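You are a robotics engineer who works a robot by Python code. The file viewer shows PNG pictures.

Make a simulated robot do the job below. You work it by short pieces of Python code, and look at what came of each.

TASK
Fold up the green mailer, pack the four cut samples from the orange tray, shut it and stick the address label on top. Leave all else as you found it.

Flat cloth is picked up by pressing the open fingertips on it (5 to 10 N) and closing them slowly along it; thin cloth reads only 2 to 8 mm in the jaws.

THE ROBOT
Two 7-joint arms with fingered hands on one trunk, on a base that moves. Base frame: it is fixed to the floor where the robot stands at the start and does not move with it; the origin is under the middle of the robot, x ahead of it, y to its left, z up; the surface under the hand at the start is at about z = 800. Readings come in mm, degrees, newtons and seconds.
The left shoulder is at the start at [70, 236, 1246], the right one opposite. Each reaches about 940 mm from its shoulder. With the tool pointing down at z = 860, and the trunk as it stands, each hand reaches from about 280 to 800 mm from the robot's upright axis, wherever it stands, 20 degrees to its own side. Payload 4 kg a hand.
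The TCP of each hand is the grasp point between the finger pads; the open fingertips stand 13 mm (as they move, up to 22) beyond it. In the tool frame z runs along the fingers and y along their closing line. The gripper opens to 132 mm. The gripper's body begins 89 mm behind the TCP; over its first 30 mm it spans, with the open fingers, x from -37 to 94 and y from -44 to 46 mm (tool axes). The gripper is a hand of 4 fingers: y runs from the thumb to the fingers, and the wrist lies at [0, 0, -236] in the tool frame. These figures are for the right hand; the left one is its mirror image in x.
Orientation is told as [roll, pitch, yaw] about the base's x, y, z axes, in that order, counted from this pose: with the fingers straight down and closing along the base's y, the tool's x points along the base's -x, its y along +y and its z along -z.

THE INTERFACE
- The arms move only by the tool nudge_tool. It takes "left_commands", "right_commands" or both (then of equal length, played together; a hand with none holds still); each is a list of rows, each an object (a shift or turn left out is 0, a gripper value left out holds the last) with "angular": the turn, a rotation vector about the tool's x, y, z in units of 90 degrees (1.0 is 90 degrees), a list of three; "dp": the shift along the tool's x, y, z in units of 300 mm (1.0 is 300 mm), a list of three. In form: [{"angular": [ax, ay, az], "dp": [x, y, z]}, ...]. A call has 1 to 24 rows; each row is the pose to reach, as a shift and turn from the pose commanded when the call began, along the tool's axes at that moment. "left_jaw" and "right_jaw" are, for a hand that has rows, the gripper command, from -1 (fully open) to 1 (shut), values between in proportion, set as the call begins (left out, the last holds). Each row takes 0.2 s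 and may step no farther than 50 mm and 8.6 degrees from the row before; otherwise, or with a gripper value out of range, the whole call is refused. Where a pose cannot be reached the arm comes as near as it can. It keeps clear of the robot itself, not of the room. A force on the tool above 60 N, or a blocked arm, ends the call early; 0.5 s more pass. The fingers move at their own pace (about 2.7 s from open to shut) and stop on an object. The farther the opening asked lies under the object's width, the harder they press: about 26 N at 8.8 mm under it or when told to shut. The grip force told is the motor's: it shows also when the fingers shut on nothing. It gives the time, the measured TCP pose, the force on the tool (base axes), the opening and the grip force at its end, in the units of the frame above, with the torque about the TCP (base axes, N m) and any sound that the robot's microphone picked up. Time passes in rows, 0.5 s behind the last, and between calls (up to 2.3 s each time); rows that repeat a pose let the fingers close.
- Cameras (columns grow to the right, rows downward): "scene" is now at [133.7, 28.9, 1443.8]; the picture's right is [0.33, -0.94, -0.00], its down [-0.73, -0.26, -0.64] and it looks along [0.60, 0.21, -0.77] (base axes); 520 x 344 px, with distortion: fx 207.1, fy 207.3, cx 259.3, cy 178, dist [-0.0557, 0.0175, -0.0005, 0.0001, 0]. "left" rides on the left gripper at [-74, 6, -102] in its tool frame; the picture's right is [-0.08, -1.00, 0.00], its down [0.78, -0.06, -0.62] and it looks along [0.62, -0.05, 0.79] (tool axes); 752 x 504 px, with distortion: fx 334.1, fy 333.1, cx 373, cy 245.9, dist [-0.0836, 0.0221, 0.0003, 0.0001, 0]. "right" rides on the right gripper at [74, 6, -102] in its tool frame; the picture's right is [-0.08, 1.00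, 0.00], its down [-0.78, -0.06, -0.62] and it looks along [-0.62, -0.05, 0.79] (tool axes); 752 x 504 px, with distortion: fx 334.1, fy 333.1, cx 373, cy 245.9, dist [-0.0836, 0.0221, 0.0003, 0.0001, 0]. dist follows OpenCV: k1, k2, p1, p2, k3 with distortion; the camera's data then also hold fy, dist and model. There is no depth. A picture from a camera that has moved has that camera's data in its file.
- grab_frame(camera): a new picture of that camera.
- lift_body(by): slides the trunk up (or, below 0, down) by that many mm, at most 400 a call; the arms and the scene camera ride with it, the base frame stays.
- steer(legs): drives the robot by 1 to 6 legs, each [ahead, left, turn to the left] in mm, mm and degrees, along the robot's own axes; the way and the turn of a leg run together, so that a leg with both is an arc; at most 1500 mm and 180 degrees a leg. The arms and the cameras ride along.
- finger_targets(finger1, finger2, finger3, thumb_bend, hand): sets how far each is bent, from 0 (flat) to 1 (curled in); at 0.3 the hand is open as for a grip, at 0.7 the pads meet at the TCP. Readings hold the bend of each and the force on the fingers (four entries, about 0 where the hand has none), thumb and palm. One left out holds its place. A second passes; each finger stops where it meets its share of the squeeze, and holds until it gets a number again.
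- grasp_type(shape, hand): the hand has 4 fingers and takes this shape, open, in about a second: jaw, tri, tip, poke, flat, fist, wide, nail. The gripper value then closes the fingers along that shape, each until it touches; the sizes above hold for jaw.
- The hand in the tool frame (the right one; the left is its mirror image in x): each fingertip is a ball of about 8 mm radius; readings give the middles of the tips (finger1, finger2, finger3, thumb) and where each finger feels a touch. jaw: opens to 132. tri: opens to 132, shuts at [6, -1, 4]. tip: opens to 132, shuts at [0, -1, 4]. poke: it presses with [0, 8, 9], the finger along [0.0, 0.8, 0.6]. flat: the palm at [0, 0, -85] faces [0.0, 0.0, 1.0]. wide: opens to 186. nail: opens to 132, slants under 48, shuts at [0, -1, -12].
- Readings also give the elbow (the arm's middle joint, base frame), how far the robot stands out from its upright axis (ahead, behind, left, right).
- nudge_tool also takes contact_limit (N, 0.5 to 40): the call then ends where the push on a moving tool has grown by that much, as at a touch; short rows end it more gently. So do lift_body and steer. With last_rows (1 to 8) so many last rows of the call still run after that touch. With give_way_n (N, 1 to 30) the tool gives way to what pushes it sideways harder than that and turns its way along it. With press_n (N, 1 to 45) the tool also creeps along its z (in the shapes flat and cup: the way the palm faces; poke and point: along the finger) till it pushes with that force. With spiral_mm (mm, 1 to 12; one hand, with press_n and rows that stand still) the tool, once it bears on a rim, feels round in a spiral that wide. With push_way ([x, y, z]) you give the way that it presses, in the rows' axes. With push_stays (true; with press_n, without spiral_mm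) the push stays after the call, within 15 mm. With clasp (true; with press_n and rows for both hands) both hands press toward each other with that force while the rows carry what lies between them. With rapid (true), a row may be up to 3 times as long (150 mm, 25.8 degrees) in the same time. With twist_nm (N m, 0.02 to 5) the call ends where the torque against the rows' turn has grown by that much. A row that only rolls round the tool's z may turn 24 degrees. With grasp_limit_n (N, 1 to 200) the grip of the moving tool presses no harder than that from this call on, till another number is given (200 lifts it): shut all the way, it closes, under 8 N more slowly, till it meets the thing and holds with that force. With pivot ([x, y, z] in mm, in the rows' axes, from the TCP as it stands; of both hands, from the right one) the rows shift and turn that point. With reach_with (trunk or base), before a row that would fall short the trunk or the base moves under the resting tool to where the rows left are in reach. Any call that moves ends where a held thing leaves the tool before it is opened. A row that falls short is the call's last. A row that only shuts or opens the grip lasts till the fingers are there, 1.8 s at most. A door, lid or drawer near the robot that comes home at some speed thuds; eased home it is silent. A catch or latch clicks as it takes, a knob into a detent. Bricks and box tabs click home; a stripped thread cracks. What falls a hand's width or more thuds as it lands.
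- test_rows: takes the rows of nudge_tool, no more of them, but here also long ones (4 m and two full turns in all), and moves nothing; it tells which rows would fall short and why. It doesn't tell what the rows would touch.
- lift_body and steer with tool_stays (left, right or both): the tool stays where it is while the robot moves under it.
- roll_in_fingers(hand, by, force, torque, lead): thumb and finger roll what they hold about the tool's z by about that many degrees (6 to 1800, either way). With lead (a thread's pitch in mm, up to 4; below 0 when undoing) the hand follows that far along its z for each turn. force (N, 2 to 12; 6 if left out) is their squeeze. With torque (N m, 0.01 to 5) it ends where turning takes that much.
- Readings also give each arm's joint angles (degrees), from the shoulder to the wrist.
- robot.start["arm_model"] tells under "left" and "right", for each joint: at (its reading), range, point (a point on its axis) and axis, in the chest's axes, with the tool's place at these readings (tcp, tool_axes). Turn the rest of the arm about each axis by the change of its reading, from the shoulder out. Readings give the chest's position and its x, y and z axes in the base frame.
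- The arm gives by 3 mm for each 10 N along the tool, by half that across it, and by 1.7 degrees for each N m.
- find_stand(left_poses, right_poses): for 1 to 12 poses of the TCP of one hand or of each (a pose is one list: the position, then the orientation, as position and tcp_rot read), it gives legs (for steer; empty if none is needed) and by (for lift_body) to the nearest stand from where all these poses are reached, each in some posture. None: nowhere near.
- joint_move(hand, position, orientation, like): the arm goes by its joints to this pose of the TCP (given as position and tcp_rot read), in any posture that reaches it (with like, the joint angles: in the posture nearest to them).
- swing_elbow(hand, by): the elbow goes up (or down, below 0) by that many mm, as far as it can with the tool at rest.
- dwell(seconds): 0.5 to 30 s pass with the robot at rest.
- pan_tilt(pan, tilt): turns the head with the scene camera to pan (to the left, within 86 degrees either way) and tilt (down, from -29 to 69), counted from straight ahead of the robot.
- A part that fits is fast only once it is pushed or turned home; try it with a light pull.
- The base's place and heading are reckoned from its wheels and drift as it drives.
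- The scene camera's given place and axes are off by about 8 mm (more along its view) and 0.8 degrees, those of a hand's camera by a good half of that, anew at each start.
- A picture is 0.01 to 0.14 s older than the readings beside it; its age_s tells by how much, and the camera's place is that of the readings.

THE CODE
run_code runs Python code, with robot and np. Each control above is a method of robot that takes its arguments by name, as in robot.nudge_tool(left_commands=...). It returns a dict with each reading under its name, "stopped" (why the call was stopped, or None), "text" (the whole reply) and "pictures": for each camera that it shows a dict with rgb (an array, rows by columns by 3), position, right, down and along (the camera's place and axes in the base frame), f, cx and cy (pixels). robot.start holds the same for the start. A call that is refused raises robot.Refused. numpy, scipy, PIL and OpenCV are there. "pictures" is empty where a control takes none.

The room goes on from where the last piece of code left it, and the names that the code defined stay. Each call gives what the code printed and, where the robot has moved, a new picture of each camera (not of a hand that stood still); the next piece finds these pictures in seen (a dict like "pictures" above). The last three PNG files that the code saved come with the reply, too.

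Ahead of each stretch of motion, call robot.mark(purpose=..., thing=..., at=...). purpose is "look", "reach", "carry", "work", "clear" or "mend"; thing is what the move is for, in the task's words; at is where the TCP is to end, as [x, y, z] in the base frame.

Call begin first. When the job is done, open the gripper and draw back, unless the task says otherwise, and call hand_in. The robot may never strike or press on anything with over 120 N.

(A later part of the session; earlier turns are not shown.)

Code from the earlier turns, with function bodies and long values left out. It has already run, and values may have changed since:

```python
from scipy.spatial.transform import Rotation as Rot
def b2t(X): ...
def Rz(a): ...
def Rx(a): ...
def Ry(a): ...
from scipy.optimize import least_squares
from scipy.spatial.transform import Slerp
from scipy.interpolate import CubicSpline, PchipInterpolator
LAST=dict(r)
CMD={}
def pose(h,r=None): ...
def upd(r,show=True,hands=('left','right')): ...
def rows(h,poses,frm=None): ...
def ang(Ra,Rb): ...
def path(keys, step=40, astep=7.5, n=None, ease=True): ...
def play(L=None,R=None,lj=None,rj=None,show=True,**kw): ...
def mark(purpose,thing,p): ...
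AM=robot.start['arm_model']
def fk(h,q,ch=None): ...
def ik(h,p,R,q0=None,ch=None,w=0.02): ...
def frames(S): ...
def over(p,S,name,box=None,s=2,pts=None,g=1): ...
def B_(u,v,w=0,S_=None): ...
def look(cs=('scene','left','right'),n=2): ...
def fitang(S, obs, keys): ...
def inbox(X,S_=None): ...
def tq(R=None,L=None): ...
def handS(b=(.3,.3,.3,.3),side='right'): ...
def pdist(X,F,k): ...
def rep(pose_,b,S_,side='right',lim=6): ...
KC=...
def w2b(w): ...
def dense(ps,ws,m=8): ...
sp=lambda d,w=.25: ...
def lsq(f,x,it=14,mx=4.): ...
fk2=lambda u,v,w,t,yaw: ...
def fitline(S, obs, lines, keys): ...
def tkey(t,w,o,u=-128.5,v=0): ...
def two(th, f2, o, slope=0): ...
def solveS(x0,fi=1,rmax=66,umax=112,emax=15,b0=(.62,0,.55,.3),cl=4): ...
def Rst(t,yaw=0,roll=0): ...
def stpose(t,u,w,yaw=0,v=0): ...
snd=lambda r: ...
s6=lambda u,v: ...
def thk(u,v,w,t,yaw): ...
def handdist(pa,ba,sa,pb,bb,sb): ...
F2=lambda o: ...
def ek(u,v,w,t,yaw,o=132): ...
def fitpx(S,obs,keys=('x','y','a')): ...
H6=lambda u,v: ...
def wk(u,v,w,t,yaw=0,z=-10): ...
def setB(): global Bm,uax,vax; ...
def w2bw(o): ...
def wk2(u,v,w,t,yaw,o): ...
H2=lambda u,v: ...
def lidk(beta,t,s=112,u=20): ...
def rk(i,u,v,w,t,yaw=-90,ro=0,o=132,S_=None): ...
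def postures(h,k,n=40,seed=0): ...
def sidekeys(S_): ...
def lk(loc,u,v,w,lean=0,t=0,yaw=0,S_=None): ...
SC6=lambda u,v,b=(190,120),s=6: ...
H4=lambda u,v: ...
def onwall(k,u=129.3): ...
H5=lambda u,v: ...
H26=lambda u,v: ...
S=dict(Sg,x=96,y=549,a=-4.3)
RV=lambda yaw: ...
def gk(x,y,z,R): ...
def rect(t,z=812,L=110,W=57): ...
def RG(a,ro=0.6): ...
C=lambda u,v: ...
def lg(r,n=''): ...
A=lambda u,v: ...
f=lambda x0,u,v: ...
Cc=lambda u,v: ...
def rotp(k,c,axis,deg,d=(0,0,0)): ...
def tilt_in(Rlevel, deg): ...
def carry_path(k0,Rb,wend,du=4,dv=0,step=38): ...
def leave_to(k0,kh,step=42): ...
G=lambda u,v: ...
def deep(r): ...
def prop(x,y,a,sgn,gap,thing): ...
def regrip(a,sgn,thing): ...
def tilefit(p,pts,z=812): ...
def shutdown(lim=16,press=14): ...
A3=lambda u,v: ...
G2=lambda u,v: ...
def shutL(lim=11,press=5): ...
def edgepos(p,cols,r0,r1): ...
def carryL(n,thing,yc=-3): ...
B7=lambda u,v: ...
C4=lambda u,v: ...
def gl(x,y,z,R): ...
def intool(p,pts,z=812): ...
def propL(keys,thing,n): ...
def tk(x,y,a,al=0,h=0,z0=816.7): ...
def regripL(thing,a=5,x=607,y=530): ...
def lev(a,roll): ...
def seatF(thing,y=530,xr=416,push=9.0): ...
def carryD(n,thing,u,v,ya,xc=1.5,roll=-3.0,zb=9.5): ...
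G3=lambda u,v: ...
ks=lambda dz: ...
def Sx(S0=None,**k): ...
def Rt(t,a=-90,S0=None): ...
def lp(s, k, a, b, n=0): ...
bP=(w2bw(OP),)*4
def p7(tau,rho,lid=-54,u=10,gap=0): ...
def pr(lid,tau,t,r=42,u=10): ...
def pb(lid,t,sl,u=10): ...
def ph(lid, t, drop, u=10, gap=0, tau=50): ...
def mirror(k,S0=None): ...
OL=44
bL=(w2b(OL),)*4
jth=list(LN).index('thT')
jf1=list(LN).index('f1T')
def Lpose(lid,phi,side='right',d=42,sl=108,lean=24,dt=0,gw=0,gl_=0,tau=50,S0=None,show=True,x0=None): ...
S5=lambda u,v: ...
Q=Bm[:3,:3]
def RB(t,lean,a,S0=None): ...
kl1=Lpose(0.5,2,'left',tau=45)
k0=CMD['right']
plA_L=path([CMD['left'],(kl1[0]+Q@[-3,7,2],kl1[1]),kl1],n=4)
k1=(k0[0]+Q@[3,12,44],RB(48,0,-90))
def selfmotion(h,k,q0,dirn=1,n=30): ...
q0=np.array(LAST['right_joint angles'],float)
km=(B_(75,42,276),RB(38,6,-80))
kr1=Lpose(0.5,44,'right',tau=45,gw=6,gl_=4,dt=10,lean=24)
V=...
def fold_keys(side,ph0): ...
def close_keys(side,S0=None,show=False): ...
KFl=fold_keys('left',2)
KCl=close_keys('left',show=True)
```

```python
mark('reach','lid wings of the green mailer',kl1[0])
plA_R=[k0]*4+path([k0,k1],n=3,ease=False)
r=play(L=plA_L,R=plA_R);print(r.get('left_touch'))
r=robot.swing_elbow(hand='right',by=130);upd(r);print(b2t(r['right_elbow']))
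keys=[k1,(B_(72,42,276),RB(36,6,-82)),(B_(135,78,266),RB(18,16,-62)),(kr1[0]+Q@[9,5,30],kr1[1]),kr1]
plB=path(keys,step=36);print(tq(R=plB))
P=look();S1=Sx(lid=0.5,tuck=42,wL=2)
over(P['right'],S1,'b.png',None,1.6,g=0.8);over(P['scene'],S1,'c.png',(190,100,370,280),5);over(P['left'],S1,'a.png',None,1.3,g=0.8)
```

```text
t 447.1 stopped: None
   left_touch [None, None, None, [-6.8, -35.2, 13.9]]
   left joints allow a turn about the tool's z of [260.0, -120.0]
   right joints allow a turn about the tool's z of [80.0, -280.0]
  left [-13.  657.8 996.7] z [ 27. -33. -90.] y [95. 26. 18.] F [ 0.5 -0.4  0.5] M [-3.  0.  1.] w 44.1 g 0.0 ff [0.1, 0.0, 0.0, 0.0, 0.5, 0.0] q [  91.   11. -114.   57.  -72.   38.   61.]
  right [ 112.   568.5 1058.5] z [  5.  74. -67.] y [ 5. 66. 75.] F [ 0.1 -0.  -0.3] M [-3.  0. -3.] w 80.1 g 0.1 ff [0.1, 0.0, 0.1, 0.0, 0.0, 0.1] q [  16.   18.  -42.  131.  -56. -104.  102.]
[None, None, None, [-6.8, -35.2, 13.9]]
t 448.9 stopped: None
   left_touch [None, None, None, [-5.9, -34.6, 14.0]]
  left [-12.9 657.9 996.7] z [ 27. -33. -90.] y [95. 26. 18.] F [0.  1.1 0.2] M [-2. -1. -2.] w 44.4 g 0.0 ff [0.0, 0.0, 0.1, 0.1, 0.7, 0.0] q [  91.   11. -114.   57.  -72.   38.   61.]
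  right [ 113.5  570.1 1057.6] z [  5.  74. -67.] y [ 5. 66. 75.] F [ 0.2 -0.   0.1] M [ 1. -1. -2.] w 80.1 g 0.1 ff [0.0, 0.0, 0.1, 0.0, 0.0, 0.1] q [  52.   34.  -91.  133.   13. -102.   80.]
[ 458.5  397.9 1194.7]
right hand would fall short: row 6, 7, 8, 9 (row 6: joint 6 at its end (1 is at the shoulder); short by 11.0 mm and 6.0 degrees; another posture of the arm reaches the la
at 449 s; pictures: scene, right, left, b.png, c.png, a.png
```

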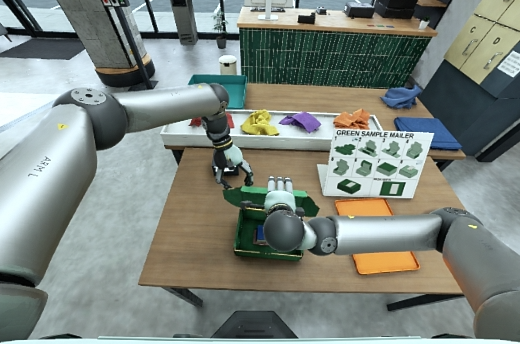

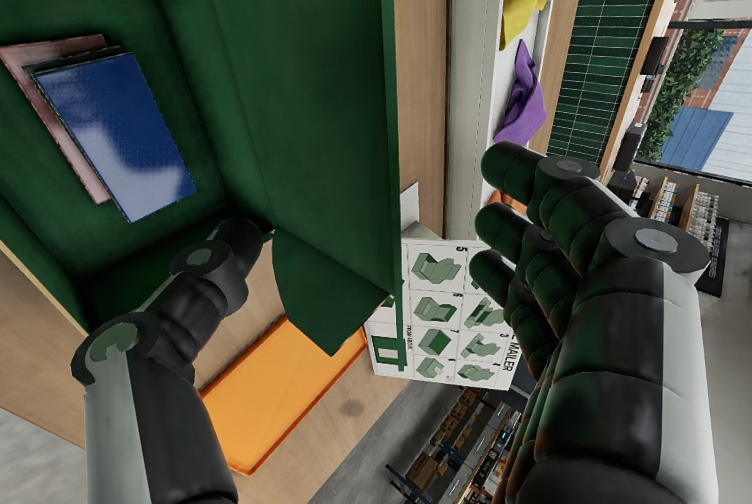

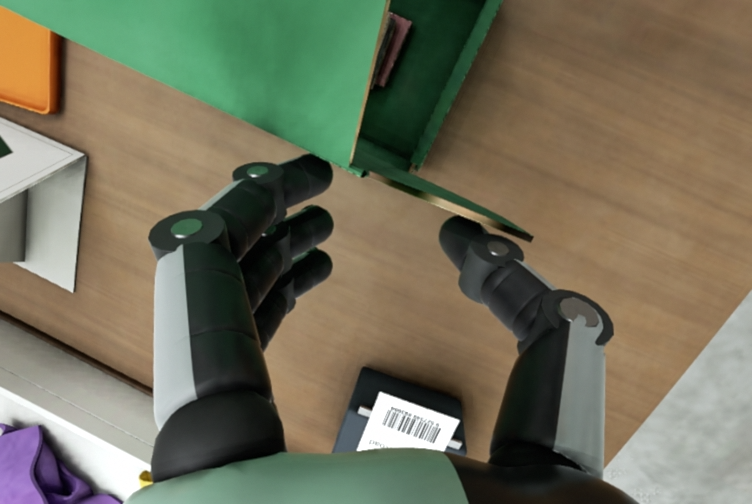

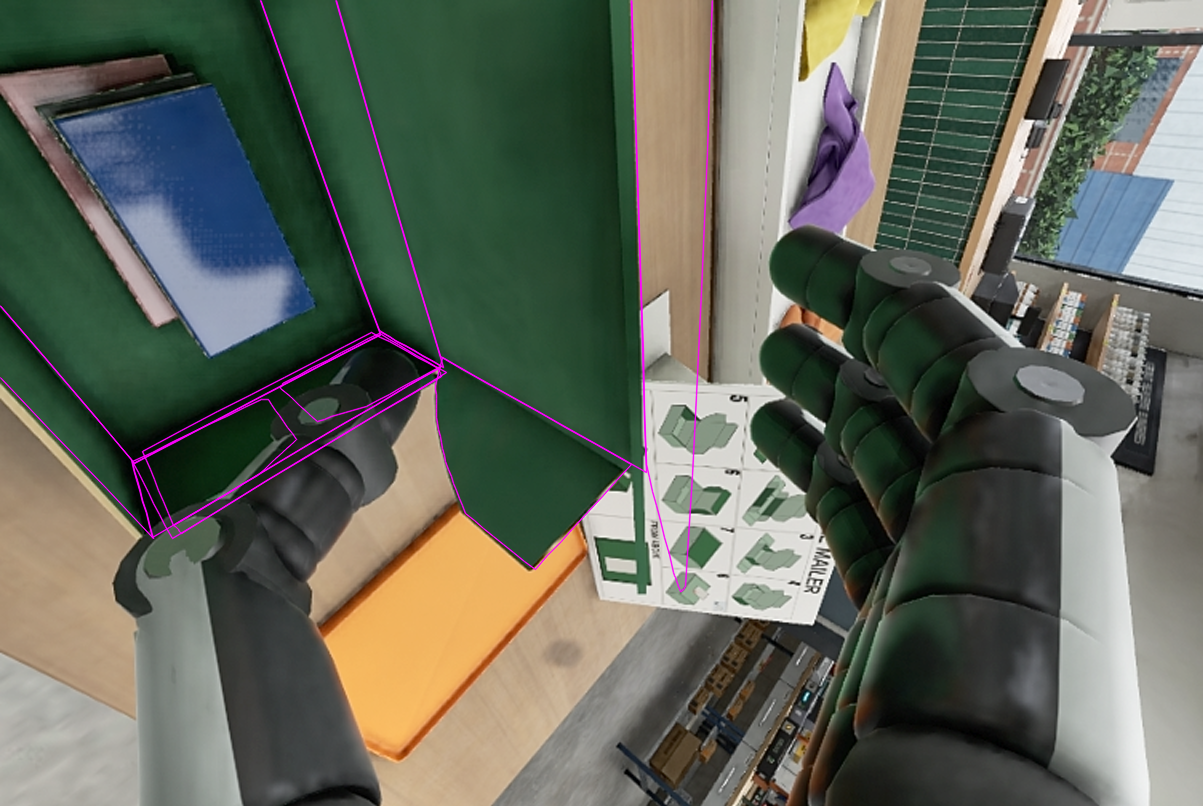

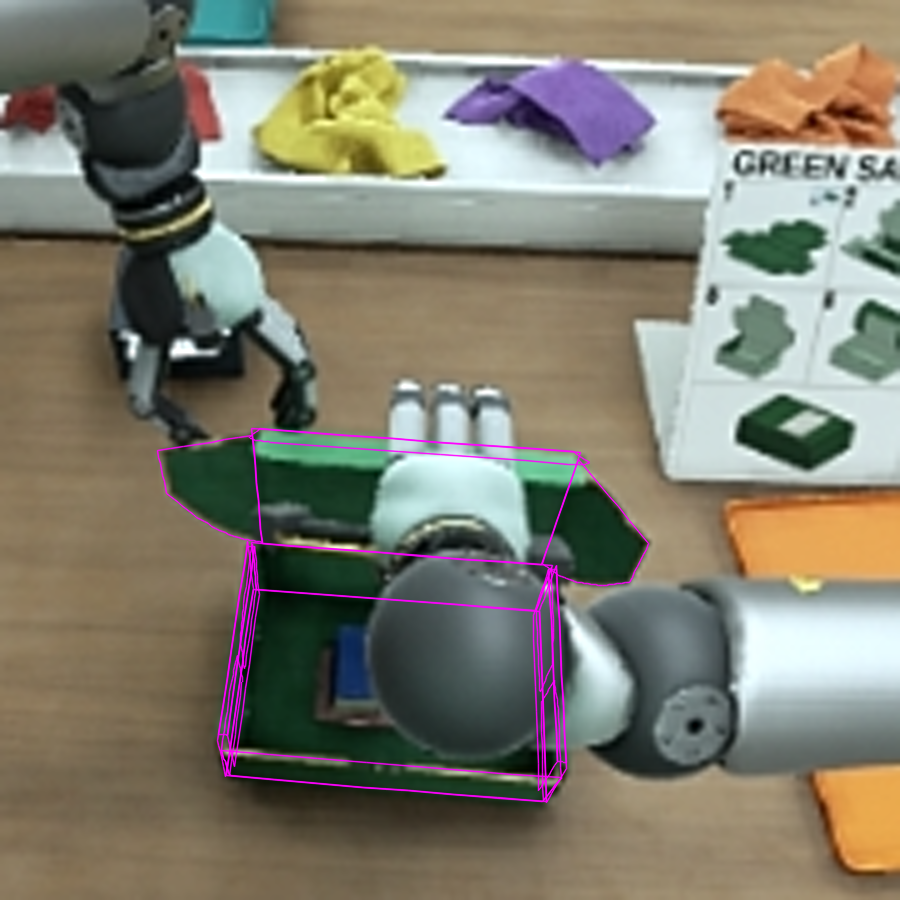

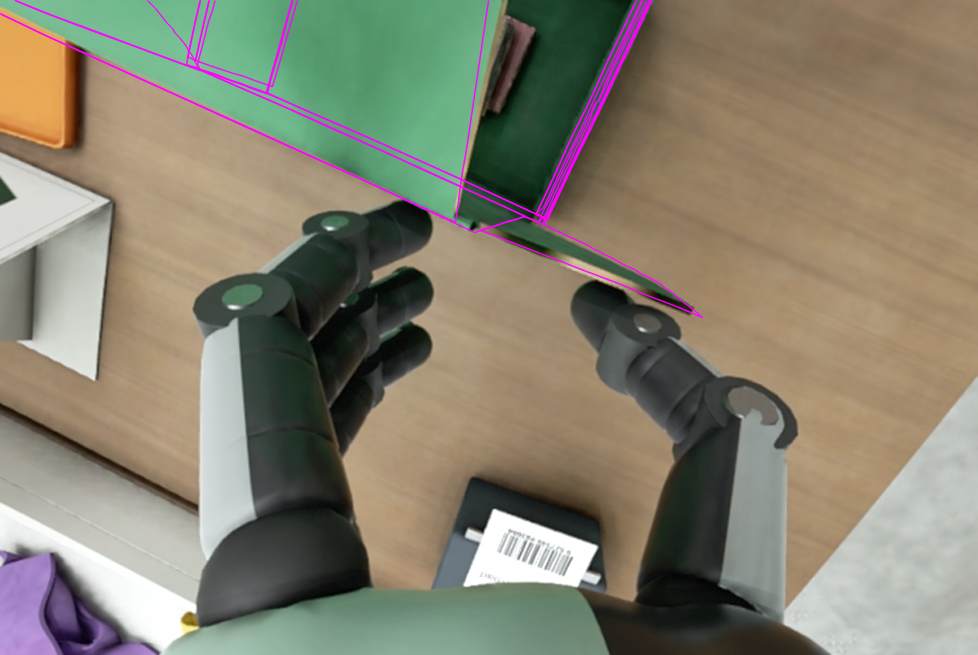

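```python
S.update(lid=0.5,tuck=55,wL=5)
CMD['right']=k1
res=[]
for lean,dt in ((24,10),(32,10),(40,12)):
    def Lp(lid,phi,side='right',**kw): return Lpose(lid,phi,side,tau=55,lean=lean,dt=dt,show=False,**kw)
    kr1=Lp(0.5,44,gw=6,gl_=4)
    for v_ in ([(B_(70,35,268),RB(42,22,-80)),(B_(135,72,262),RB(26,38,-62))],[(B_(70,35,268),RB(46,18,-85)),(B_(140,80,262),RB(32,30,-65))]):
        keys=[k1]+v_+[(kr1[0]+Q@[9,5,30],kr1[1]),kr1];pl_=path(keys,step=36)
        t=tq(R=pl_);print(lean,Rot.from_matrix(Q.T@kr1[1]).as_matrix()[:,2].round(2),len(pl_),t)
print([q.round().tolist() for q in postures('right',kr1,n=16)[:4]])
```

```text
24 [-0.3  0.1 -0.9] 11 right hand would fall short: row 4, 6, 7, 8, 9, 10, 11 (row 4: the arm would meet the robot's body; short by 16.0 mm and 6.0 degrees; another posture of the arm reaches t
24 [-0.3  0.1 -0.9] 10 right hand would fall short: row 6, 7, 8, 9, 10 (row 6: the arm would meet the robot's body; short by 3.0 mm and 2.0 degrees; another posture of the arm reaches the last 
32 [-0.3  0.1 -0.9] 11 right hand would fall short: row 6, 7, 8, 9, 10, 11 (row 6: the arm would meet the robot's body; short by 21.0 mm and 6.0 degrees; another posture of the arm reaches the 
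32 [-0.3  0.1 -0.9] 10 right hand would fall short: row 6, 7, 8, 9, 10 (row 6: the arm would meet the robot's body; short by 4.0 mm and 3.0 degrees; another posture of the arm reaches the last 
40 [-0.3  0.1 -0.9] 11 right hand would fall short: row 6, 7, 8, 9, 10, 11 (row 6: the arm would meet the robot's body; short by 20.0 mm and 6.0 degrees; another posture of the arm reaches the 
40 [-0.3  0.1 -0.9] 10 right hand would fall short: row 6, 7, 8, 9, 10 (row 6: the arm would meet the robot's body; short by 4.0 mm and 3.0 degrees; another posture of the arm reaches the last 
[[84.0, 52.0, -98.0, 104.0, -59.0, 1.0, 103.0], [67.0, 51.0, -73.0, 102.0, -72.0, -6.0, 98.0], [113.0, -22.0, 143.0, 104.0, 61.0, 0.0, 158.0]]
at 449 s; pictures: scene
```

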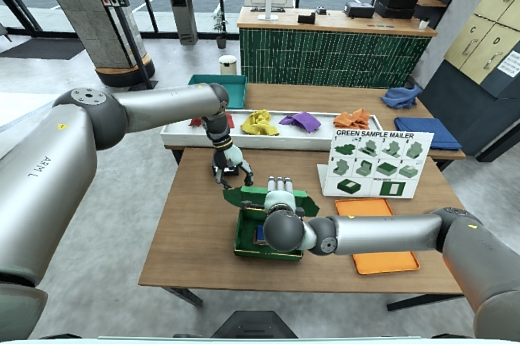

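```python
kr1=Lpose(0.5,44,'right',tau=55,lean=24,dt=8,gw=6,gl_=4)
kh=(kr1[0]+Q@[12,0,70],kr1[1])
q0=np.array(LAST['right_joint angles'],float)
qs=postures('right',kh,n=16);print([q.round().tolist() for q in qs[:4]])
qt,e=ik('right',*kh,q0=[80,48,-98,108,-58,-5,98],w=0.3);print(qt.round(),e)
def tla(R):
    z=Q.T@R[:,2];return z.round(2)
pj=[]
for t in np.linspace(0,1,11)[1:]:
    p_,R_,pts=fk('right',q0+(qt-q0)*t);pj.append((p_,R_))
    print(inbox(p_,S).round(),tla(R_),[rep((p_,R_),b,S,lim=12) for b in (bP,bL)],handdist((p_,R_),bP,'right',kl1,bL,'left')[0],pts[3].round())
pl_=path([k1]+pj[:-1]+[kh,(kr1[0]+Q@[8,4,25],kr1[1]),kr1],step=36);print(len(pl_),tq(R=pl_))
```

```text
right 0.5 44 [-49.  18.   6.] f1 u 94 s 129 n -13 tcp [131.  85. 197.] | lid/f1T 4, lid/f1d 5, wR/thT 6, wR/thd 6
[[97.0, 53.0, -103.0, 109.0, -64.0, 6.0, 109.0], [85.0, 53.0, -86.0, 107.0, -73.0, 2.0, 106.0], [125.0, -22.0, 145.0, 109.0, 59.0, 8.0, 157.0]]
[ 91.  54. -94. 108. -69.   4. 108.] 0.04637393170991693
[ -6.  57. 269.] [-0.1  0.8 -0.6] ['', 'tuck/thT 1, tuck/thd 4'] 56 [ 467.  405. 1214.]
[-22.  83. 277.] [-0.2  0.8 -0.5] ['lid/thT 8, tuck/thT -4, tuck/thd -3, tuck/thm 0, tuck/thp 0', 'tuck/thT 2, tuck/thd -9, tuck/thm -7, tuck/thp -2'] 43 [ 477.  411. 1234.]
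[-31. 103. 279.] [-0.3  0.8 -0.5] ['lid/thT -1, lid/thd -1, tuck/thT -1, tuck/thd -8, tuck/thm -11, tuck/thp -7', 'lid/thd 11, tuck/thd 2, tuck/thm -8, tuck/thp -5'] 29 [ 486.  415. 1254.]
[-32. 116. 274.] [-0.4  0.8 -0.5] ['lid/thT 10, lid/thd 0, lid/thm 6, tuck/thT 10, tuck/thd -1, tuck/thm -3, tuck/thp 2', 'lid/thd 9, lid/thm 10, tuck/thd 8, tuck/thm -0, tuck/thp 3'] 24 [ 496.  416. 1274.]
[-23. 124. 266.] [-0.4  0.7 -0.6] ['lid/thd 2, lid/thm 1, tuck/thd 2, tuck/thm -0, tuck/thp 6', 'lid/thd 10, lid/thm 7, tuck/thd 10, tuck/thm 3, tuck/thp 8'] 27 [ 505.  416. 1294.]
[ -3. 128. 256.] [-0.4  0.6 -0.7] ['lid/thd 4, lid/thm 0, tuck/thd 5, tuck/thm -0, tuck/thp 9', 'lid/thd 11, lid/thm 6, tuck/thd 11, tuck/thm 5, tuck/thp 11'] 34 [ 514.  415. 1314.]
[ 27. 126. 249.] [-0.4  0.5 -0.8] ['lid/thd 1, lid/thm -1, tuck/thd 2, tuck/thm -1', 'lid/thd 8, lid/thm 4, tuck/thd 8, tuck/thm 4'] 51 [ 523.  411. 1333.]
[ 63. 119. 247.] [-0.4  0.4 -0.8] ['lid/thT 4, lid/thd -5, lid/thm 3, tuck/thT 8, tuck/thd -5, tuck/thm 0, wR/thT 11, wR/thd 3, wR/thm 11', 'lid/thd 2, lid/thm 5, tuck/thd 2, tuck/thm 3, wR/thd 12'] 82 [ 531.  406. 1351.]
[103. 105. 253.] [-0.3  0.2 -0.9] ['wR/thT 12', 'lid/thT 8'] 119 [ 539.  399. 1368.]
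[143.  85. 267.] [-0.3  0.1 -0.9] ['', ''] 160 [ 547.  391. 1384.]
14 every row is in reach
at 449 s; pictures: scene
```

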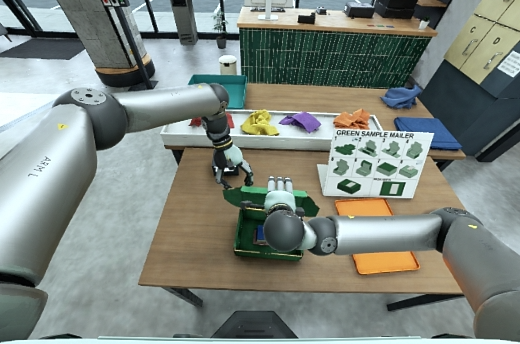

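```python
def chk(pl_,S_,side,bs,lim=8):
    return [(i,s) for i,k in enumerate(pl_) for b in bs for s in [rep(k,b,S_,side,lim=lim)] if s]
for via in ([((35,45,288),1),((70,90,312),3),((115,112,308),6),((140,95,272),8)],
            [((50,35,285),1),((95,75,305),3),((130,105,300),6),((143,92,265),8)],
            [((60,30,275),1),((115,60,285),3),((145,95,280),6),((146,92,255),8)]):
    keys=[k1]+[(B_(*p_),pj[i][1]) for p_,i in via]+[(kr1[0]+Q@[8,4,25],kr1[1]),kr1]
    pl_=path(keys,step=38);print(len(pl_),tq(R=pl_),chk(pl_[:-1],S,'right',[bL],10),min(handdist(k,bL,'right',kl1,bL,'left')[0] for k in pl_))
```

```text
13 every row is in reach [(2, 'tuck/thT -5, tuck/thd -1'), (3, 'tuck/thT 8, tuck/thd -5, tuck/thm -4'), (11, 'lid/f1T 8, tuck/f1T 9')] 83
13 every row is in reach [(2, 'tuck/thT 3, tuck/thd 6'), (3, 'tuck/thT -4, tuck/thd -9, tuck/thm 6'), (4, 'tuck/thd 8'), (11, 'lid/f1T 8, tuck/f1T 9')] 87
13 right hand would fall short: row 4, 5, 6, 7, 8, 9, 10, 11, 12, 13 (row 4: joint 3, 4, 7 at its end (1 is at the shoulder); short by 11.0 mm and 3.0 degrees; another postu [(3, 'tuck/thT 2, tuck/thd 5'), (4, 'tuck/thT 7, tuck/thd 10'), (11, 'lid/f1T 8, tuck/f1T 9')] 88
at 449 s; pictures: scene
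```

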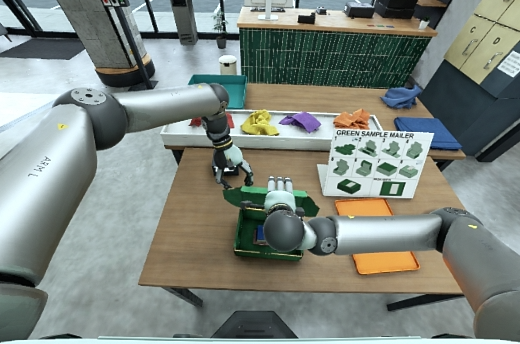

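```python
via=[((36,30,298),1),((72,78,322),3),((118,110,312),6),((141,95,272),8)]
keys=[k1]+[(B_(*p_),pj[i][1]) for p_,i in via]+[(kr1[0]+Q@[8,4,25],kr1[1]),kr1]
pl_=path(keys,step=38);t=tq(R=pl_);c=chk(pl_[:-2],S,'right',[bL],9);print(len(pl_),t,c,min(handdist(k,bL,'right',kl1,bL,'left')[0] for k in pl_))
if t.startswith('every') and not c:
    mark('reach','lid wings of the green mailer',kr1[0])
    r=play(R=pl_,rj=1-2*OL/186);print(r.get('right_touch'),CMD['right'][0])
    P=look()
    over(P['right'],S,'b.png',None,1.6,g=0.8);over(P['scene'],S,'c.png',(190,100,370,280),5)
```

```text
13 every row is in reach [(2, 'tuck/thT -3, tuck/thd 4'), (3, 'tuck/thT 7, tuck/thd 3')] 85
at 449 s; pictures: scene
```

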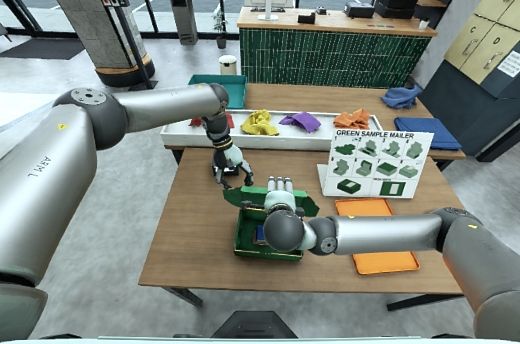

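```python
via=[((32,18,302),0),((70,66,328),2),((118,108,315),6),((141,95,272),8)]
keys=[k1]+[(B_(*p_),pj[i][1]) for p_,i in via]+[(kr1[0]+Q@[8,4,25],kr1[1]),kr1]
pl_=path(keys,step=38);t=tq(R=pl_);c=chk(path(keys,step=10)[:-8],S,'right',[bL],7);print(len(pl_),t,c,min(handdist(k,bL,'right',kl1,bL,'left')[0] for k in pl_))
if t.startswith('every') and not c:
    mark('reach','lid wings of the green mailer',kr1[0])
    r=play(R=pl_,rj=1-2*OL/186);print(r.get('right_touch'),CMD['right'][0])
    P=look()
    over(P['right'],S,'b.png',None,1.6,g=0.8);over(P['scene'],S,'c.png',(190,100,370,280),5)
```

```text
12 every row is in reach [] 100
t 453.6 stopped: None
   left_touch [None, None, None, [-6.4, -36.0, 14.5]]
   right joints allow a turn about the tool's z of [70.0, -280.0]
  left [-11.7 656.6 995.9] z [ 27. -33. -90.] y [95. 26. 18.] F [ 0.5 -0.5  1.1] M [ 2.  3. -4.] w 44.3 g 0.0 ff [0.0, 0.0, 0.0, 0.1, 0.7, 0.1] q [  91.   12. -114.   58.  -72.   38.   61.]
  right [235.5 621.1 999.9] z [-30.  12. -94.] y [-56.  78.  28.] F [ 0.6 -0.1 -0.3] M [-0. -1.  1.] w 43.2 g 0.0 ff [0.0, 0.1, 0.1, 0.1, 0.1, 0.0] q [ 65.  50. -71. 103. -75.  -9. 100.]
None [ 234.4  622.1 1000.3]
at 454 s; pictures: scene, right, b.png, c.png
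```

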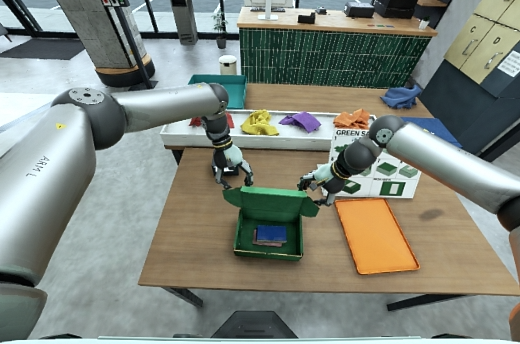

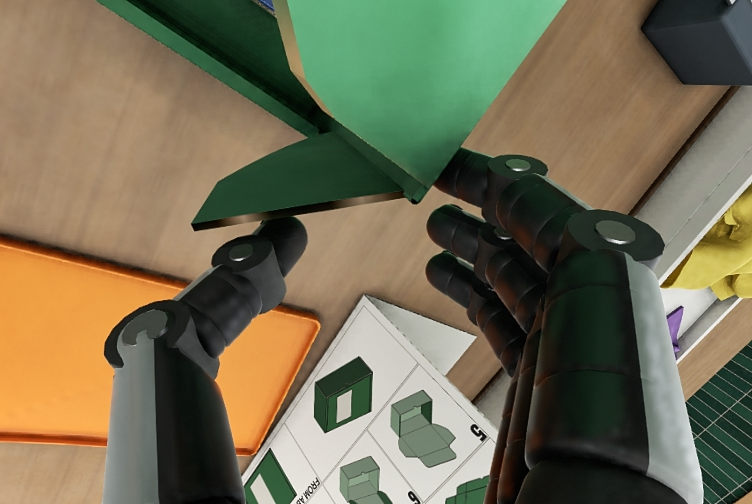

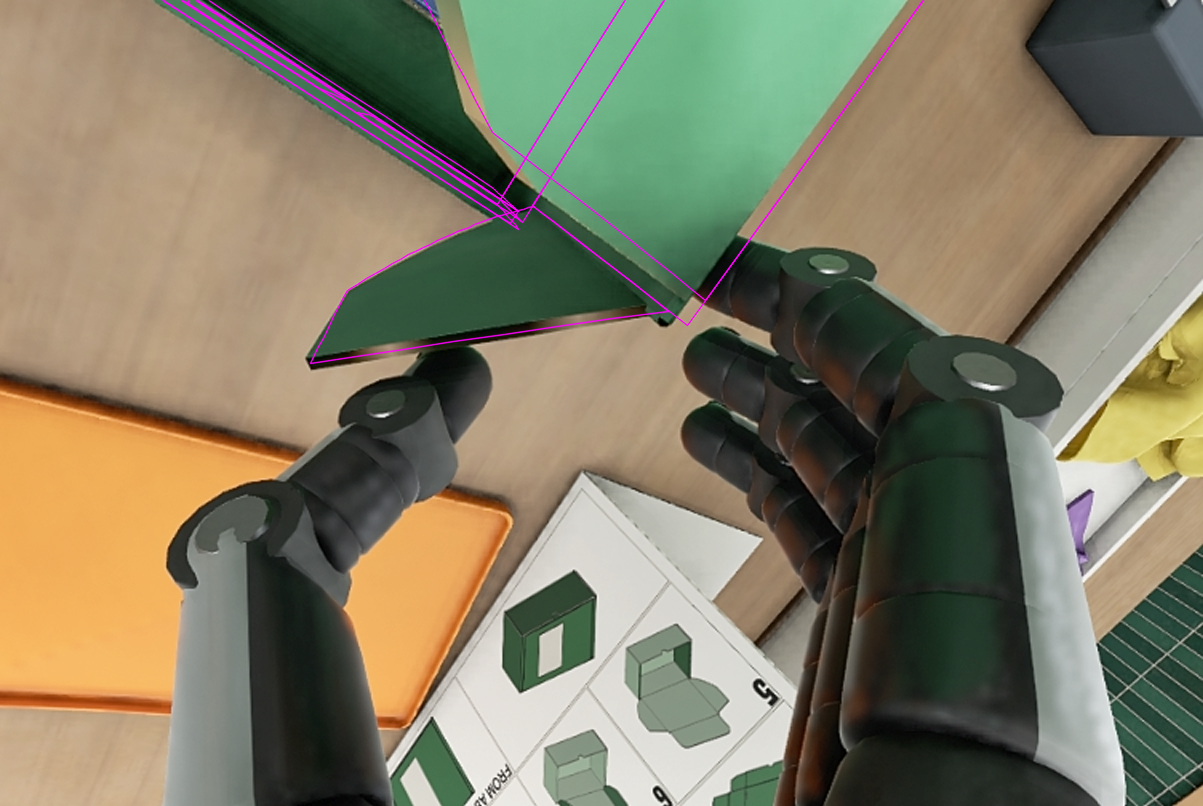

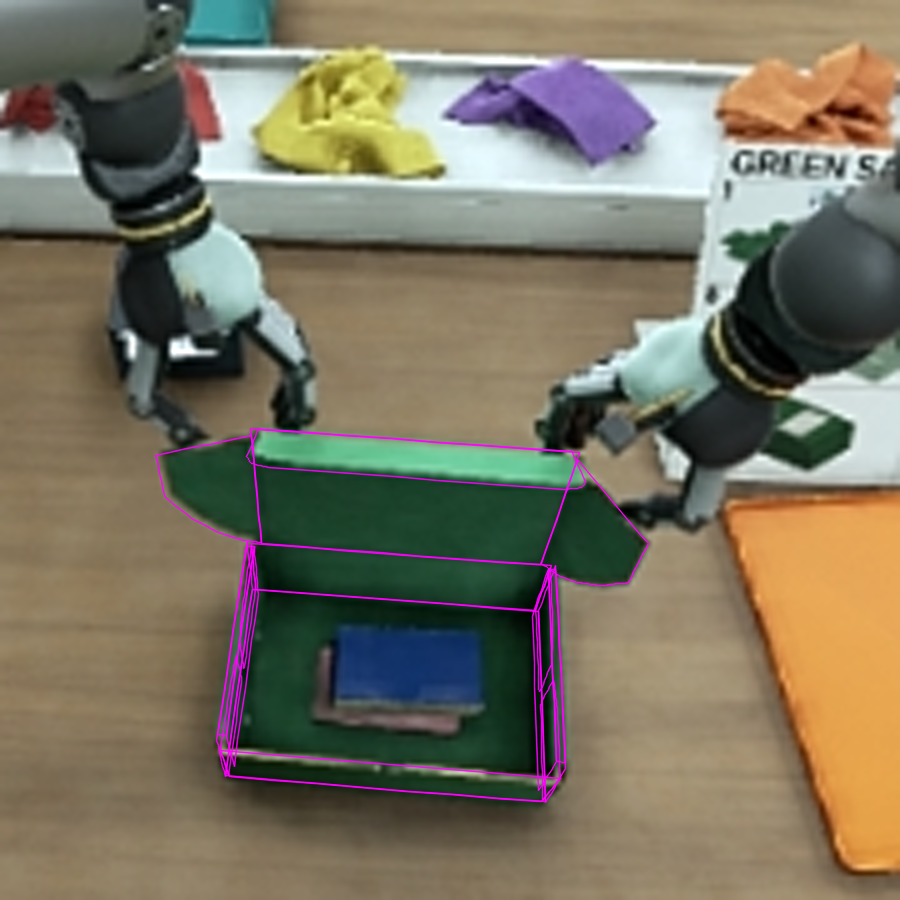

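```python
def Lp(lid,phi,side,o,d=42,sl=108,lean=24,dt=0,gw=0,gl_=0,tau=55,show=True,x0=None,wf=3):
    b=(w2b(o),)*4;LP,LR,LN=handS(b)
    s=Sx(lid=lid,wR=phi,wL=phi,tuck=tau);F=frames(s)
    th=lp(s,'wR',108+d,153+sl,-(10.5+gw))
    def mk(x):
        R=Rz(s['a'])@Rx(s['B']+lid-90+x[2])@Ry(x[1])@RV(x[0]);return (th-R@LP[jth],R)
    oth=np.array([n not in('thT',) for n in LN]);nf=np.array([n not in('f1T','thT') for n in LN])
    lim=np.where(np.array([n in('f1d','thd') for n in LN]),1.5,7.);lim[[n in('cam','body','wrist','block') for n in LN]]=12
    def f(x):
        k=mk(x);X=k[0]+LP@k[1].T;L=(X[jf1]-F['lid'][:3,3])@F['lid'][:3,:3]
        o=[wf*(L[2]+1+9.5+gl_),sp(94-L[0],1)*.5,sp(296-L[1],1),(x[1]-lean)*.12,(x[2]-dt)*.15]
        return np.r_[o,sp(pdist(X,F['lid'],'lid')[nf]-LR[nf]-lim[nf]),sp(pdist(X,F['wR'],'wR')[oth]-LR[oth]-lim[oth]),sp(pdist(X,F['tuck'],'tuck')-LR-np.maximum(lim,5))]
    x=least_squares(f,x0 or [-15-phi*.5,lean,dt]).x;k=mk(x);L=(k[0]+k[1]@LP[jf1]-F['lid'][:3,3])@F['lid'][:3,:3]
    if show: print(side,lid,phi,x.round(),'f1 u %.0f s %.0f n %.0f'%(L[0],L[1]-153,L[2]+1),'tcp',inbox(k[0],s).round(),'|',rep(k,b,s,lim=7))
    return k if side=='right' else mirror(k,s)
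OLl=54;bLl=(w2b(OLl),)*4
FL=[Lp(li,ph,'left',OLl,d,sl,dt=dt) for li,ph,d,sl,dt in ((6,12,55,96,-14),(11,30,57,90,-8),(12,55,57,88,-2),(12,78,55,90,0),(12,98,51,97,0),(15,100,45,108,-2))]
FR=[Lp(li,ph,'right',OL,42,108,dt=dt,gw=gw) for li,ph,dt,gw in ((6,44,6,3),(11,45,4,1),(12,52,2,0),(12,72,0,0),(12,98,0,0),(15,101,-2,0))]
CL=[Lp(li,100,'left',OLl,45,108,dt=dt) for li,dt in ((30,-7),(44,-12),(54,-15))]
CR=[Lp(li,101,'right',OL,42,108,dt=dt) for li,dt in ((30,-7),(44,-12),(54,-15))]
print([handdist(a_,bL,'right',b_,bLl,'left')[0] for a_,b_ in zip(FR+CR,FL+CL)])
def sim2(S0,sets,pR_,pL_,bR,bLf,m=6,ty=45):
    ks=list(sets);st=np.array([sets[k] for k in ks],float);x=np.array([S0[k] for k in ks],float);kk=np.sqrt([KC[k] for k in ks])
    HR_=handS(bR,'right');HL_=handS(bLf,'left')
    for j,((a_,_),(b_,_)) in enumerate(zip(dense(pR_,[0]*len(pR_),m),dense(pL_,[0]*len(pL_),m))):
        X=np.r_[a_[0]+HR_[0]@a_[1].T,b_[0]+HL_[0]@b_[1].T];Rr=np.r_[HR_[1],HL_[1]]
        def f(x):
            s=dict(S0);s.update(zip(ks,x));F=frames(s)
            return np.concatenate([kk*(x-st)]+[4*sp(pdist(X,F[k],k)-Rr) for k in ('lid','wL','wR','tuck')])
        x=lsq(f,x);st=np.clip(st,x-ty,x+ty)
        if j%m==m-1: print(j//m,dict(zip(ks,x.round().tolist())))
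sim2(S,{'lid':-26,'wL':-2,'wR':44,'tuck':55},[CMD['right']]+FR+CR,[CMD['left']]+FL+CL,bL,bLl,ty=50)
print(robot.test_rows(left_commands=rows('left',FL+CL),right_commands=rows('right',FR+CR))['text'][:300])
```

```text
left 6 12 [-20.  23. -15.] f1 u 93 s 124 n -9 tcp [133.  84. 187.] | lid/f1T -0, lid/f1d 2, wR/thT 1, wR/thd 1
left 11 30 [-36.  20.  -9.] f1 u 95 s 110 n -9 tcp [136.  66. 176.] | lid/f1T -0, lid/f1d 2, wR/thT 1, wR/thd 1
left 12 55 [-57.  21.  -4.] f1 u 94 s 106 n -9 tcp [132.  51. 170.] | lid/f1T -0, lid/f1d 2, wR/thT 1, wR/thd 2
left 12 78 [-71.  24.  -0.] f1 u 88 s 108 n -10 tcp [121.  43. 170.] | lid/f1T 0, lid/f1d 2, wR/thT 1, wR/thd 3
left 12 98 [-71.  24.  -0.] f1 u 71 s 115 n -10 tcp [103.  41. 176.] | lid/f1T 0, lid/f1d 2, wR/thT 1, wR/thd 4
left 15 100 [-64.  24.  -2.] f1 u 63 s 127 n -10 tcp [ 98.  37. 186.] | lid/f1T 0, lid/f1d 2, wR/thT 1, wR/thd 4
right 6 44 [-47.  23.   5.] f1 u 93 s 133 n -10 tcp [129.  71. 198.] | lid/f1T 0, lid/f1d 1, tuck/f1d 5, wR/thT 4, wR/thd 4
right 11 45 [-49.  24.   4.] f1 u 92 s 133 n -10 tcp [129.  59. 196.] | lid/f1T 0, lid/f1d 2, tuck/f1d 5, wR/thT 2, wR/thd 2
right 12 52 [-53.  24.   2.] f1 u 91 s 132 n -9 tcp [127.  54. 194.] | lid/f1T -0, lid/f1d 2, tuck/f1d 7, wR/thT 1, wR/thd 2
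right 12 72 [-64.  24.  -0.] f1 u 87 s 127 n -10 tcp [120.  48. 190.] | lid/f1T 0, lid/f1d 3, wR/thT 1, wR/thd 3
right 12 98 [-72.  24.   0.] f1 u 76 s 124 n -10 tcp [106.  43. 187.] | lid/f1T 0, lid/f1d 3, wR/thT 1, wR/thd 4
right 15 101 [-72.  24.  -2.] f1 u 73 s 123 n -10 tcp [104.  38. 184.] | lid/f1T 0, lid/f1d 3, lid/f2T 7, wR/thT 1, wR/thd 4
left 30 100 [-62.  24.  -7.] f1 u 61 s 123 n -10 tcp [ 97.  11. 170.] | lid/f1T 0, lid/f1d 3, wR/thT 1, wR/thd 4
left 44 100 [-61.  24. -12.] f1 u 60 s 119 n -10 tcp [ 97.  -8. 149.] | lid/f1T 0, lid/f1d 3, wR/thT 1, wR/thd 4
left 54 100 [-60.  24. -15.] f1 u 60 s 116 n -10 tcp [ 96. -18. 132.] | lid/f1T 0, lid/f1d 4, wR/thT 1, wR/thd 4
right 30 101 [-70.  24.  -6.] f1 u 72 s 119 n -10 tcp [103.  12. 168.] | lid/f1T 0, lid/f1d 3, lid/f2T 7, wR/thT 1, wR/thd 4
right 44 101 [-70.  24. -10.] f1 u 71 s 117 n -10 tcp [103.  -7. 148.] | lid/f1T 0, lid/f1d 4, lid/f2T 6, wR/thT 1, wR/thd 4
right 54 101 [-69.  25. -12.] f1 u 71 s 115 n -10 tcp [103. -18. 132.] | lid/f1T 0, lid/f1d 4, lid/f2T 6, wR/thT 1, wR/thd 4
[165, 167, 169, 155, 119, 114, 114, 114, 114]
0 {'lid': 6.0, 'wL': 11.0, 'wR': 44.0, 'tuck': 55.0}
1 {'lid': 11.0, 'wL': 29.0, 'wR': 44.0, 'tuck': 55.0}
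2 {'lid': 14.0, 'wL': 52.0, 'wR': 48.0, 'tuck': 55.0}
3 {'lid': 15.0, 'wL': 75.0, 'wR': 67.0, 'tuck': 55.0}
4 {'lid': 12.0, 'wL': 96.0, 'wR': 96.0, 'tuck': 55.0}
5 {'lid': 15.0, 'wL': 98.0, 'wR': 99.0, 'tuck': 55.0}
6 {'lid': 30.0, 'wL': 98.0, 'wR': 99.0, 'tuck': 55.0}
7 {'lid': 44.0, 'wL': 98.0, 'wR': 99.0, 'tuck': 55.0}
8 {'lid': 54.0, 'wL': 98.0, 'wR': 99.0, 'tuck': 55.0}
every row is in reach
left fingertips at the last pose, as now bent (base frame): [[831.0, -186.0, 952.0], [812.0, -173.0, 953.0], [793.0, -160.0, 954.0], [785.0, -210.0, 910.0]]
right fingertips at the last pose, as now bent (base frame): [[965.0, -176.0, 956.0], [984.0, -163.0, 954.0], [1003.0, -1
at 454 s; pictures: scene
```

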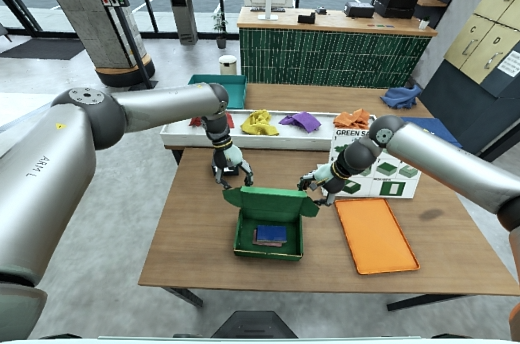

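```python
def sync(kR,kL,step=16,astep=7.5):
    d=[max(max(np.linalg.norm(k[i+1][0]-k[i][0])/step,ang(k[i][1],k[i+1][1])/astep) for k in (kR,kL))+1e-3 for i in range(len(kR)-1)]
    s=np.r_[0,np.cumsum(d)];m=int(np.ceil(s[-1]));t=np.linspace(0,s[-1],m+1)[1:];o=[]
    for k in (kR,kL):
        f=PchipInterpolator(s,np.array([q[0] for q in k]));sl=Slerp(s,Rot.from_matrix([q[1] for q in k]))
        o.append(list(zip(f(t),sl(np.minimum(t,s[-1])).as_matrix())))
    return o
pR_,pL_=sync([CMD['right']]+FR,[CMD['left']]+FL);print(len(pR_),tq(R=pR_,L=pL_))
mark('work','lid wings of the green mailer',FR[-1][0])
r=play(R=pR_,L=pL_,lj=1-2*OLl/132);print(r.get('right_touch'),r.get('left_touch'))
P=look();S1=Sx(lid=15,wL=99,wR=100)
over(P['right'],S1,'b.png',None,1.4,g=0.8);over(P['scene'],S1,'c.png',(190,130,350,280),6);over(P['left'],S1,'a.png',None,1.4,g=0.8)
```

```text
11 every row is in reach
t 456.8 stopped: None
   right_touch [None, None, None, [5.7, -38.8, 6.3]]
   left joints allow a turn about the tool's z of [310.0, -50.0]
   right joints allow a turn about the tool's z of [50.0, -300.0]
  left [  2.7 592.1 990.1] z [ 42.  17. -89.] y [46. 81. 37.] F [ 0.4 -0.2  0. ] M [-2.  3.  1.] w 54.0 g 0.2 ff [0.0, 0.0, 0.0, 0.0, 0.1, 0.1] q [ 78.  41. -96. 111. -53. -12. 120.]
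  right [204.4 575.5 988.6] z [-40.  23. -89.] y [-22.  92.  33.] F [0.6 1.4 2. ] M [-0. -3.  5.] w 43.5 g 0.1 ff [0.1, 0.0, 0.0, 0.0, 2.6, 0.0] q [ 54.  57. -67. 118. -63. -17. 121.]
[None, None, None, [5.7, -38.8, 6.3]] None
at 457 s; pictures: scene, right, left, b.png, c.png, a.png
```

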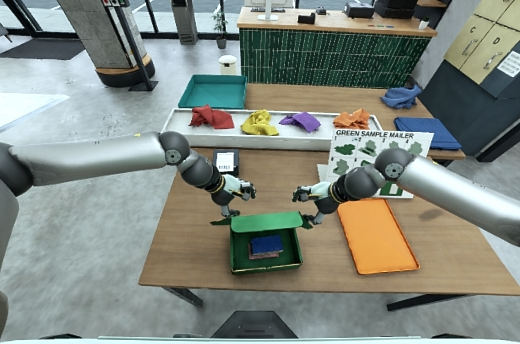

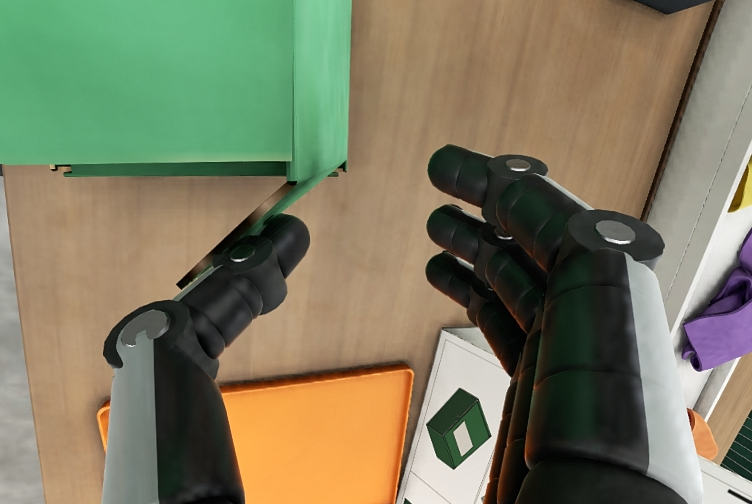

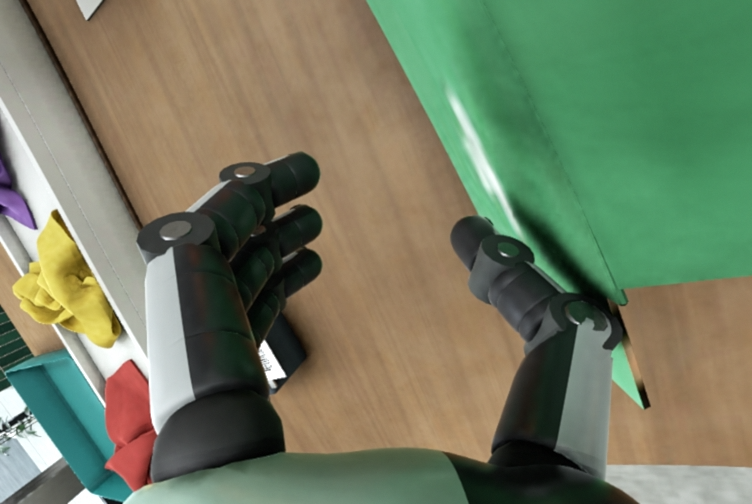

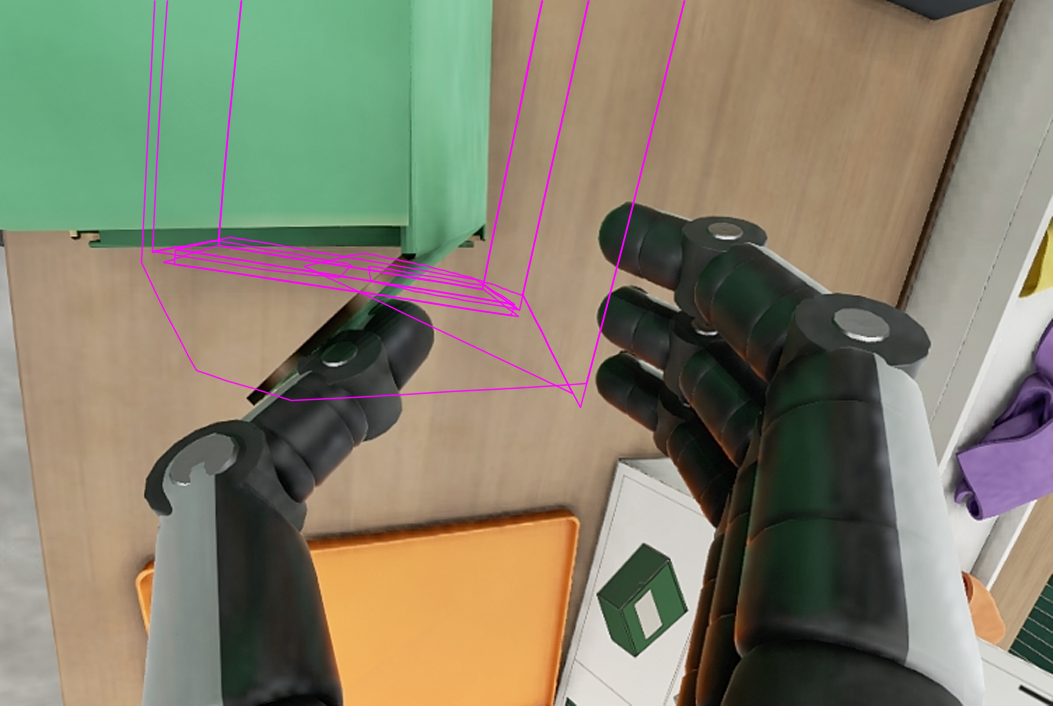

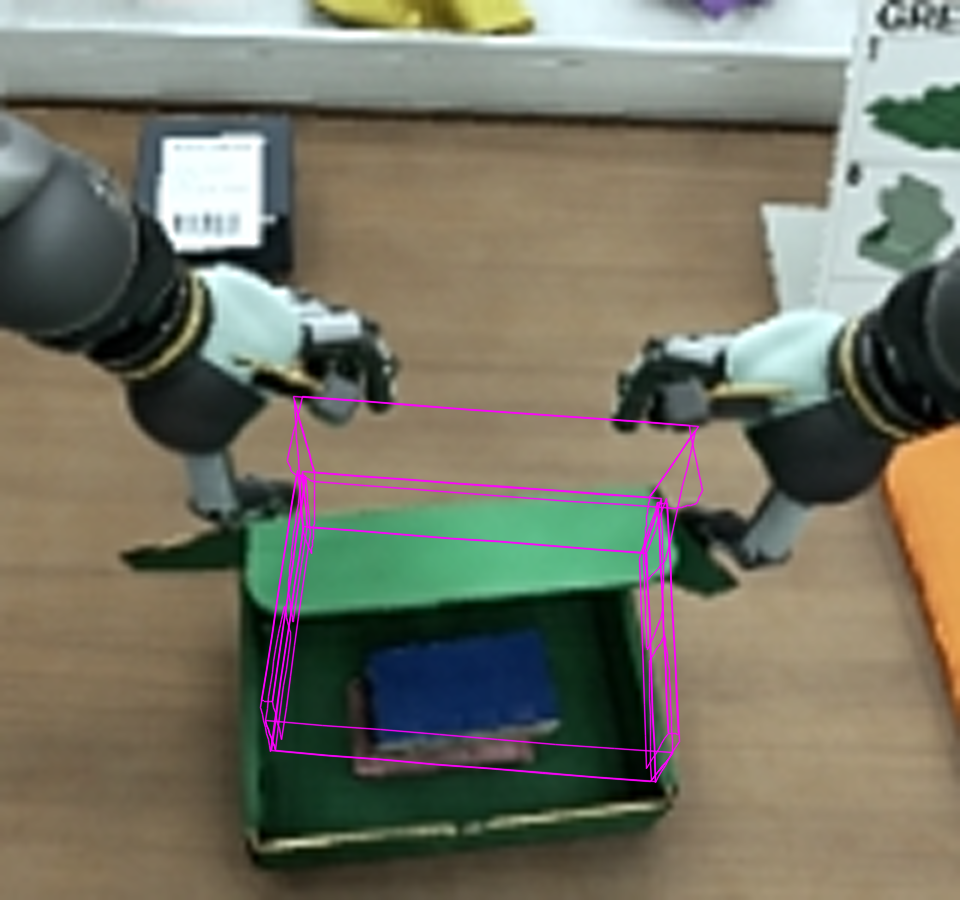

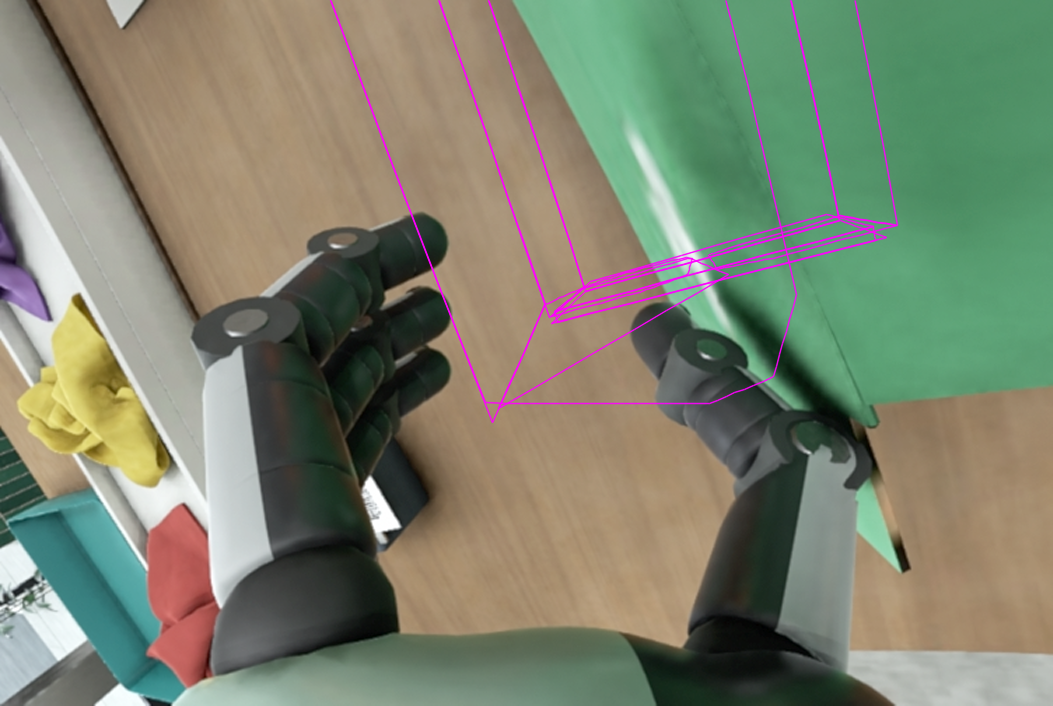

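```python
pR=P['right'];pL=P['left'];pS=P['scene'];S6=lambda u,v:(190+(u+.5)/6-.5,130+(v+.5)/6-.5)
obs=[(pR,'lid',(108,304),H4(407,256)),(pR,'wR',(174.5,273),H4(251,402)),(pR,'B',(116,153),H4(485,233)),(pR,'F',(116,-151),H4(76,236)),(pL,'lid',(-108,304),H4(873,424)),(pL,'wL',(-174.5,273),H4(906,570)),
(pS,'F',(-116,-151),S6(250,842)),(pS,'F',(116,-151),S6(672,795)),(pS,'wL',(-174.5,273),S6(120,557)),(pS,'wR',(174.5,273),S6(738,582)),(pS,'tuck',(-88,372),S6(283,612)),(pS,'tuck',(88,372),S6(645,586))]
S1=fitang(Sx(y=505,x=85,a=5,lid=15,wL=5,wR=45),obs,['x','y','a','lid','tuck','wR','wL'])
P=look(n=4)
over(P['right'],S1,'b.png',(0,60,420,320),3,g=0.7);over(P['scene'],S1,'c.png',(190,190,330,290),7,g=0.7);over(P['right'],None,'a.png',(250,140,370,220),10,g=0.6)
print(rep(pose('right'),bL,S1,'right',lim=10));print(rep(pose('left'),bLl,S1,'left',lim=10))
```

```text
{'x': 79.9, 'y': 504.9, 'a': 5.8, 'lid': 19.7, 'tuck': 49.5, 'wR': 49.6, 'wL': 7.8} [-2.6  4.9 -3.6  3.5  0.2  6.7  9.5  1.2  0.3  9.4  3.2  5.8  0.2 -1.5 -0.2 -0.6 -0.7 -0.1  0.3  0.6 -0.8  0.7  1.9 -0.4]
wR/thT -2, wR/thd -4, wR/thm -1
lid/thT 9, lid/thd 3, lid/thm 2, wL/thd 5, wL/thm 2, wL/thp 9
at 457 s; pictures: b.png, c.png, a.png
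```

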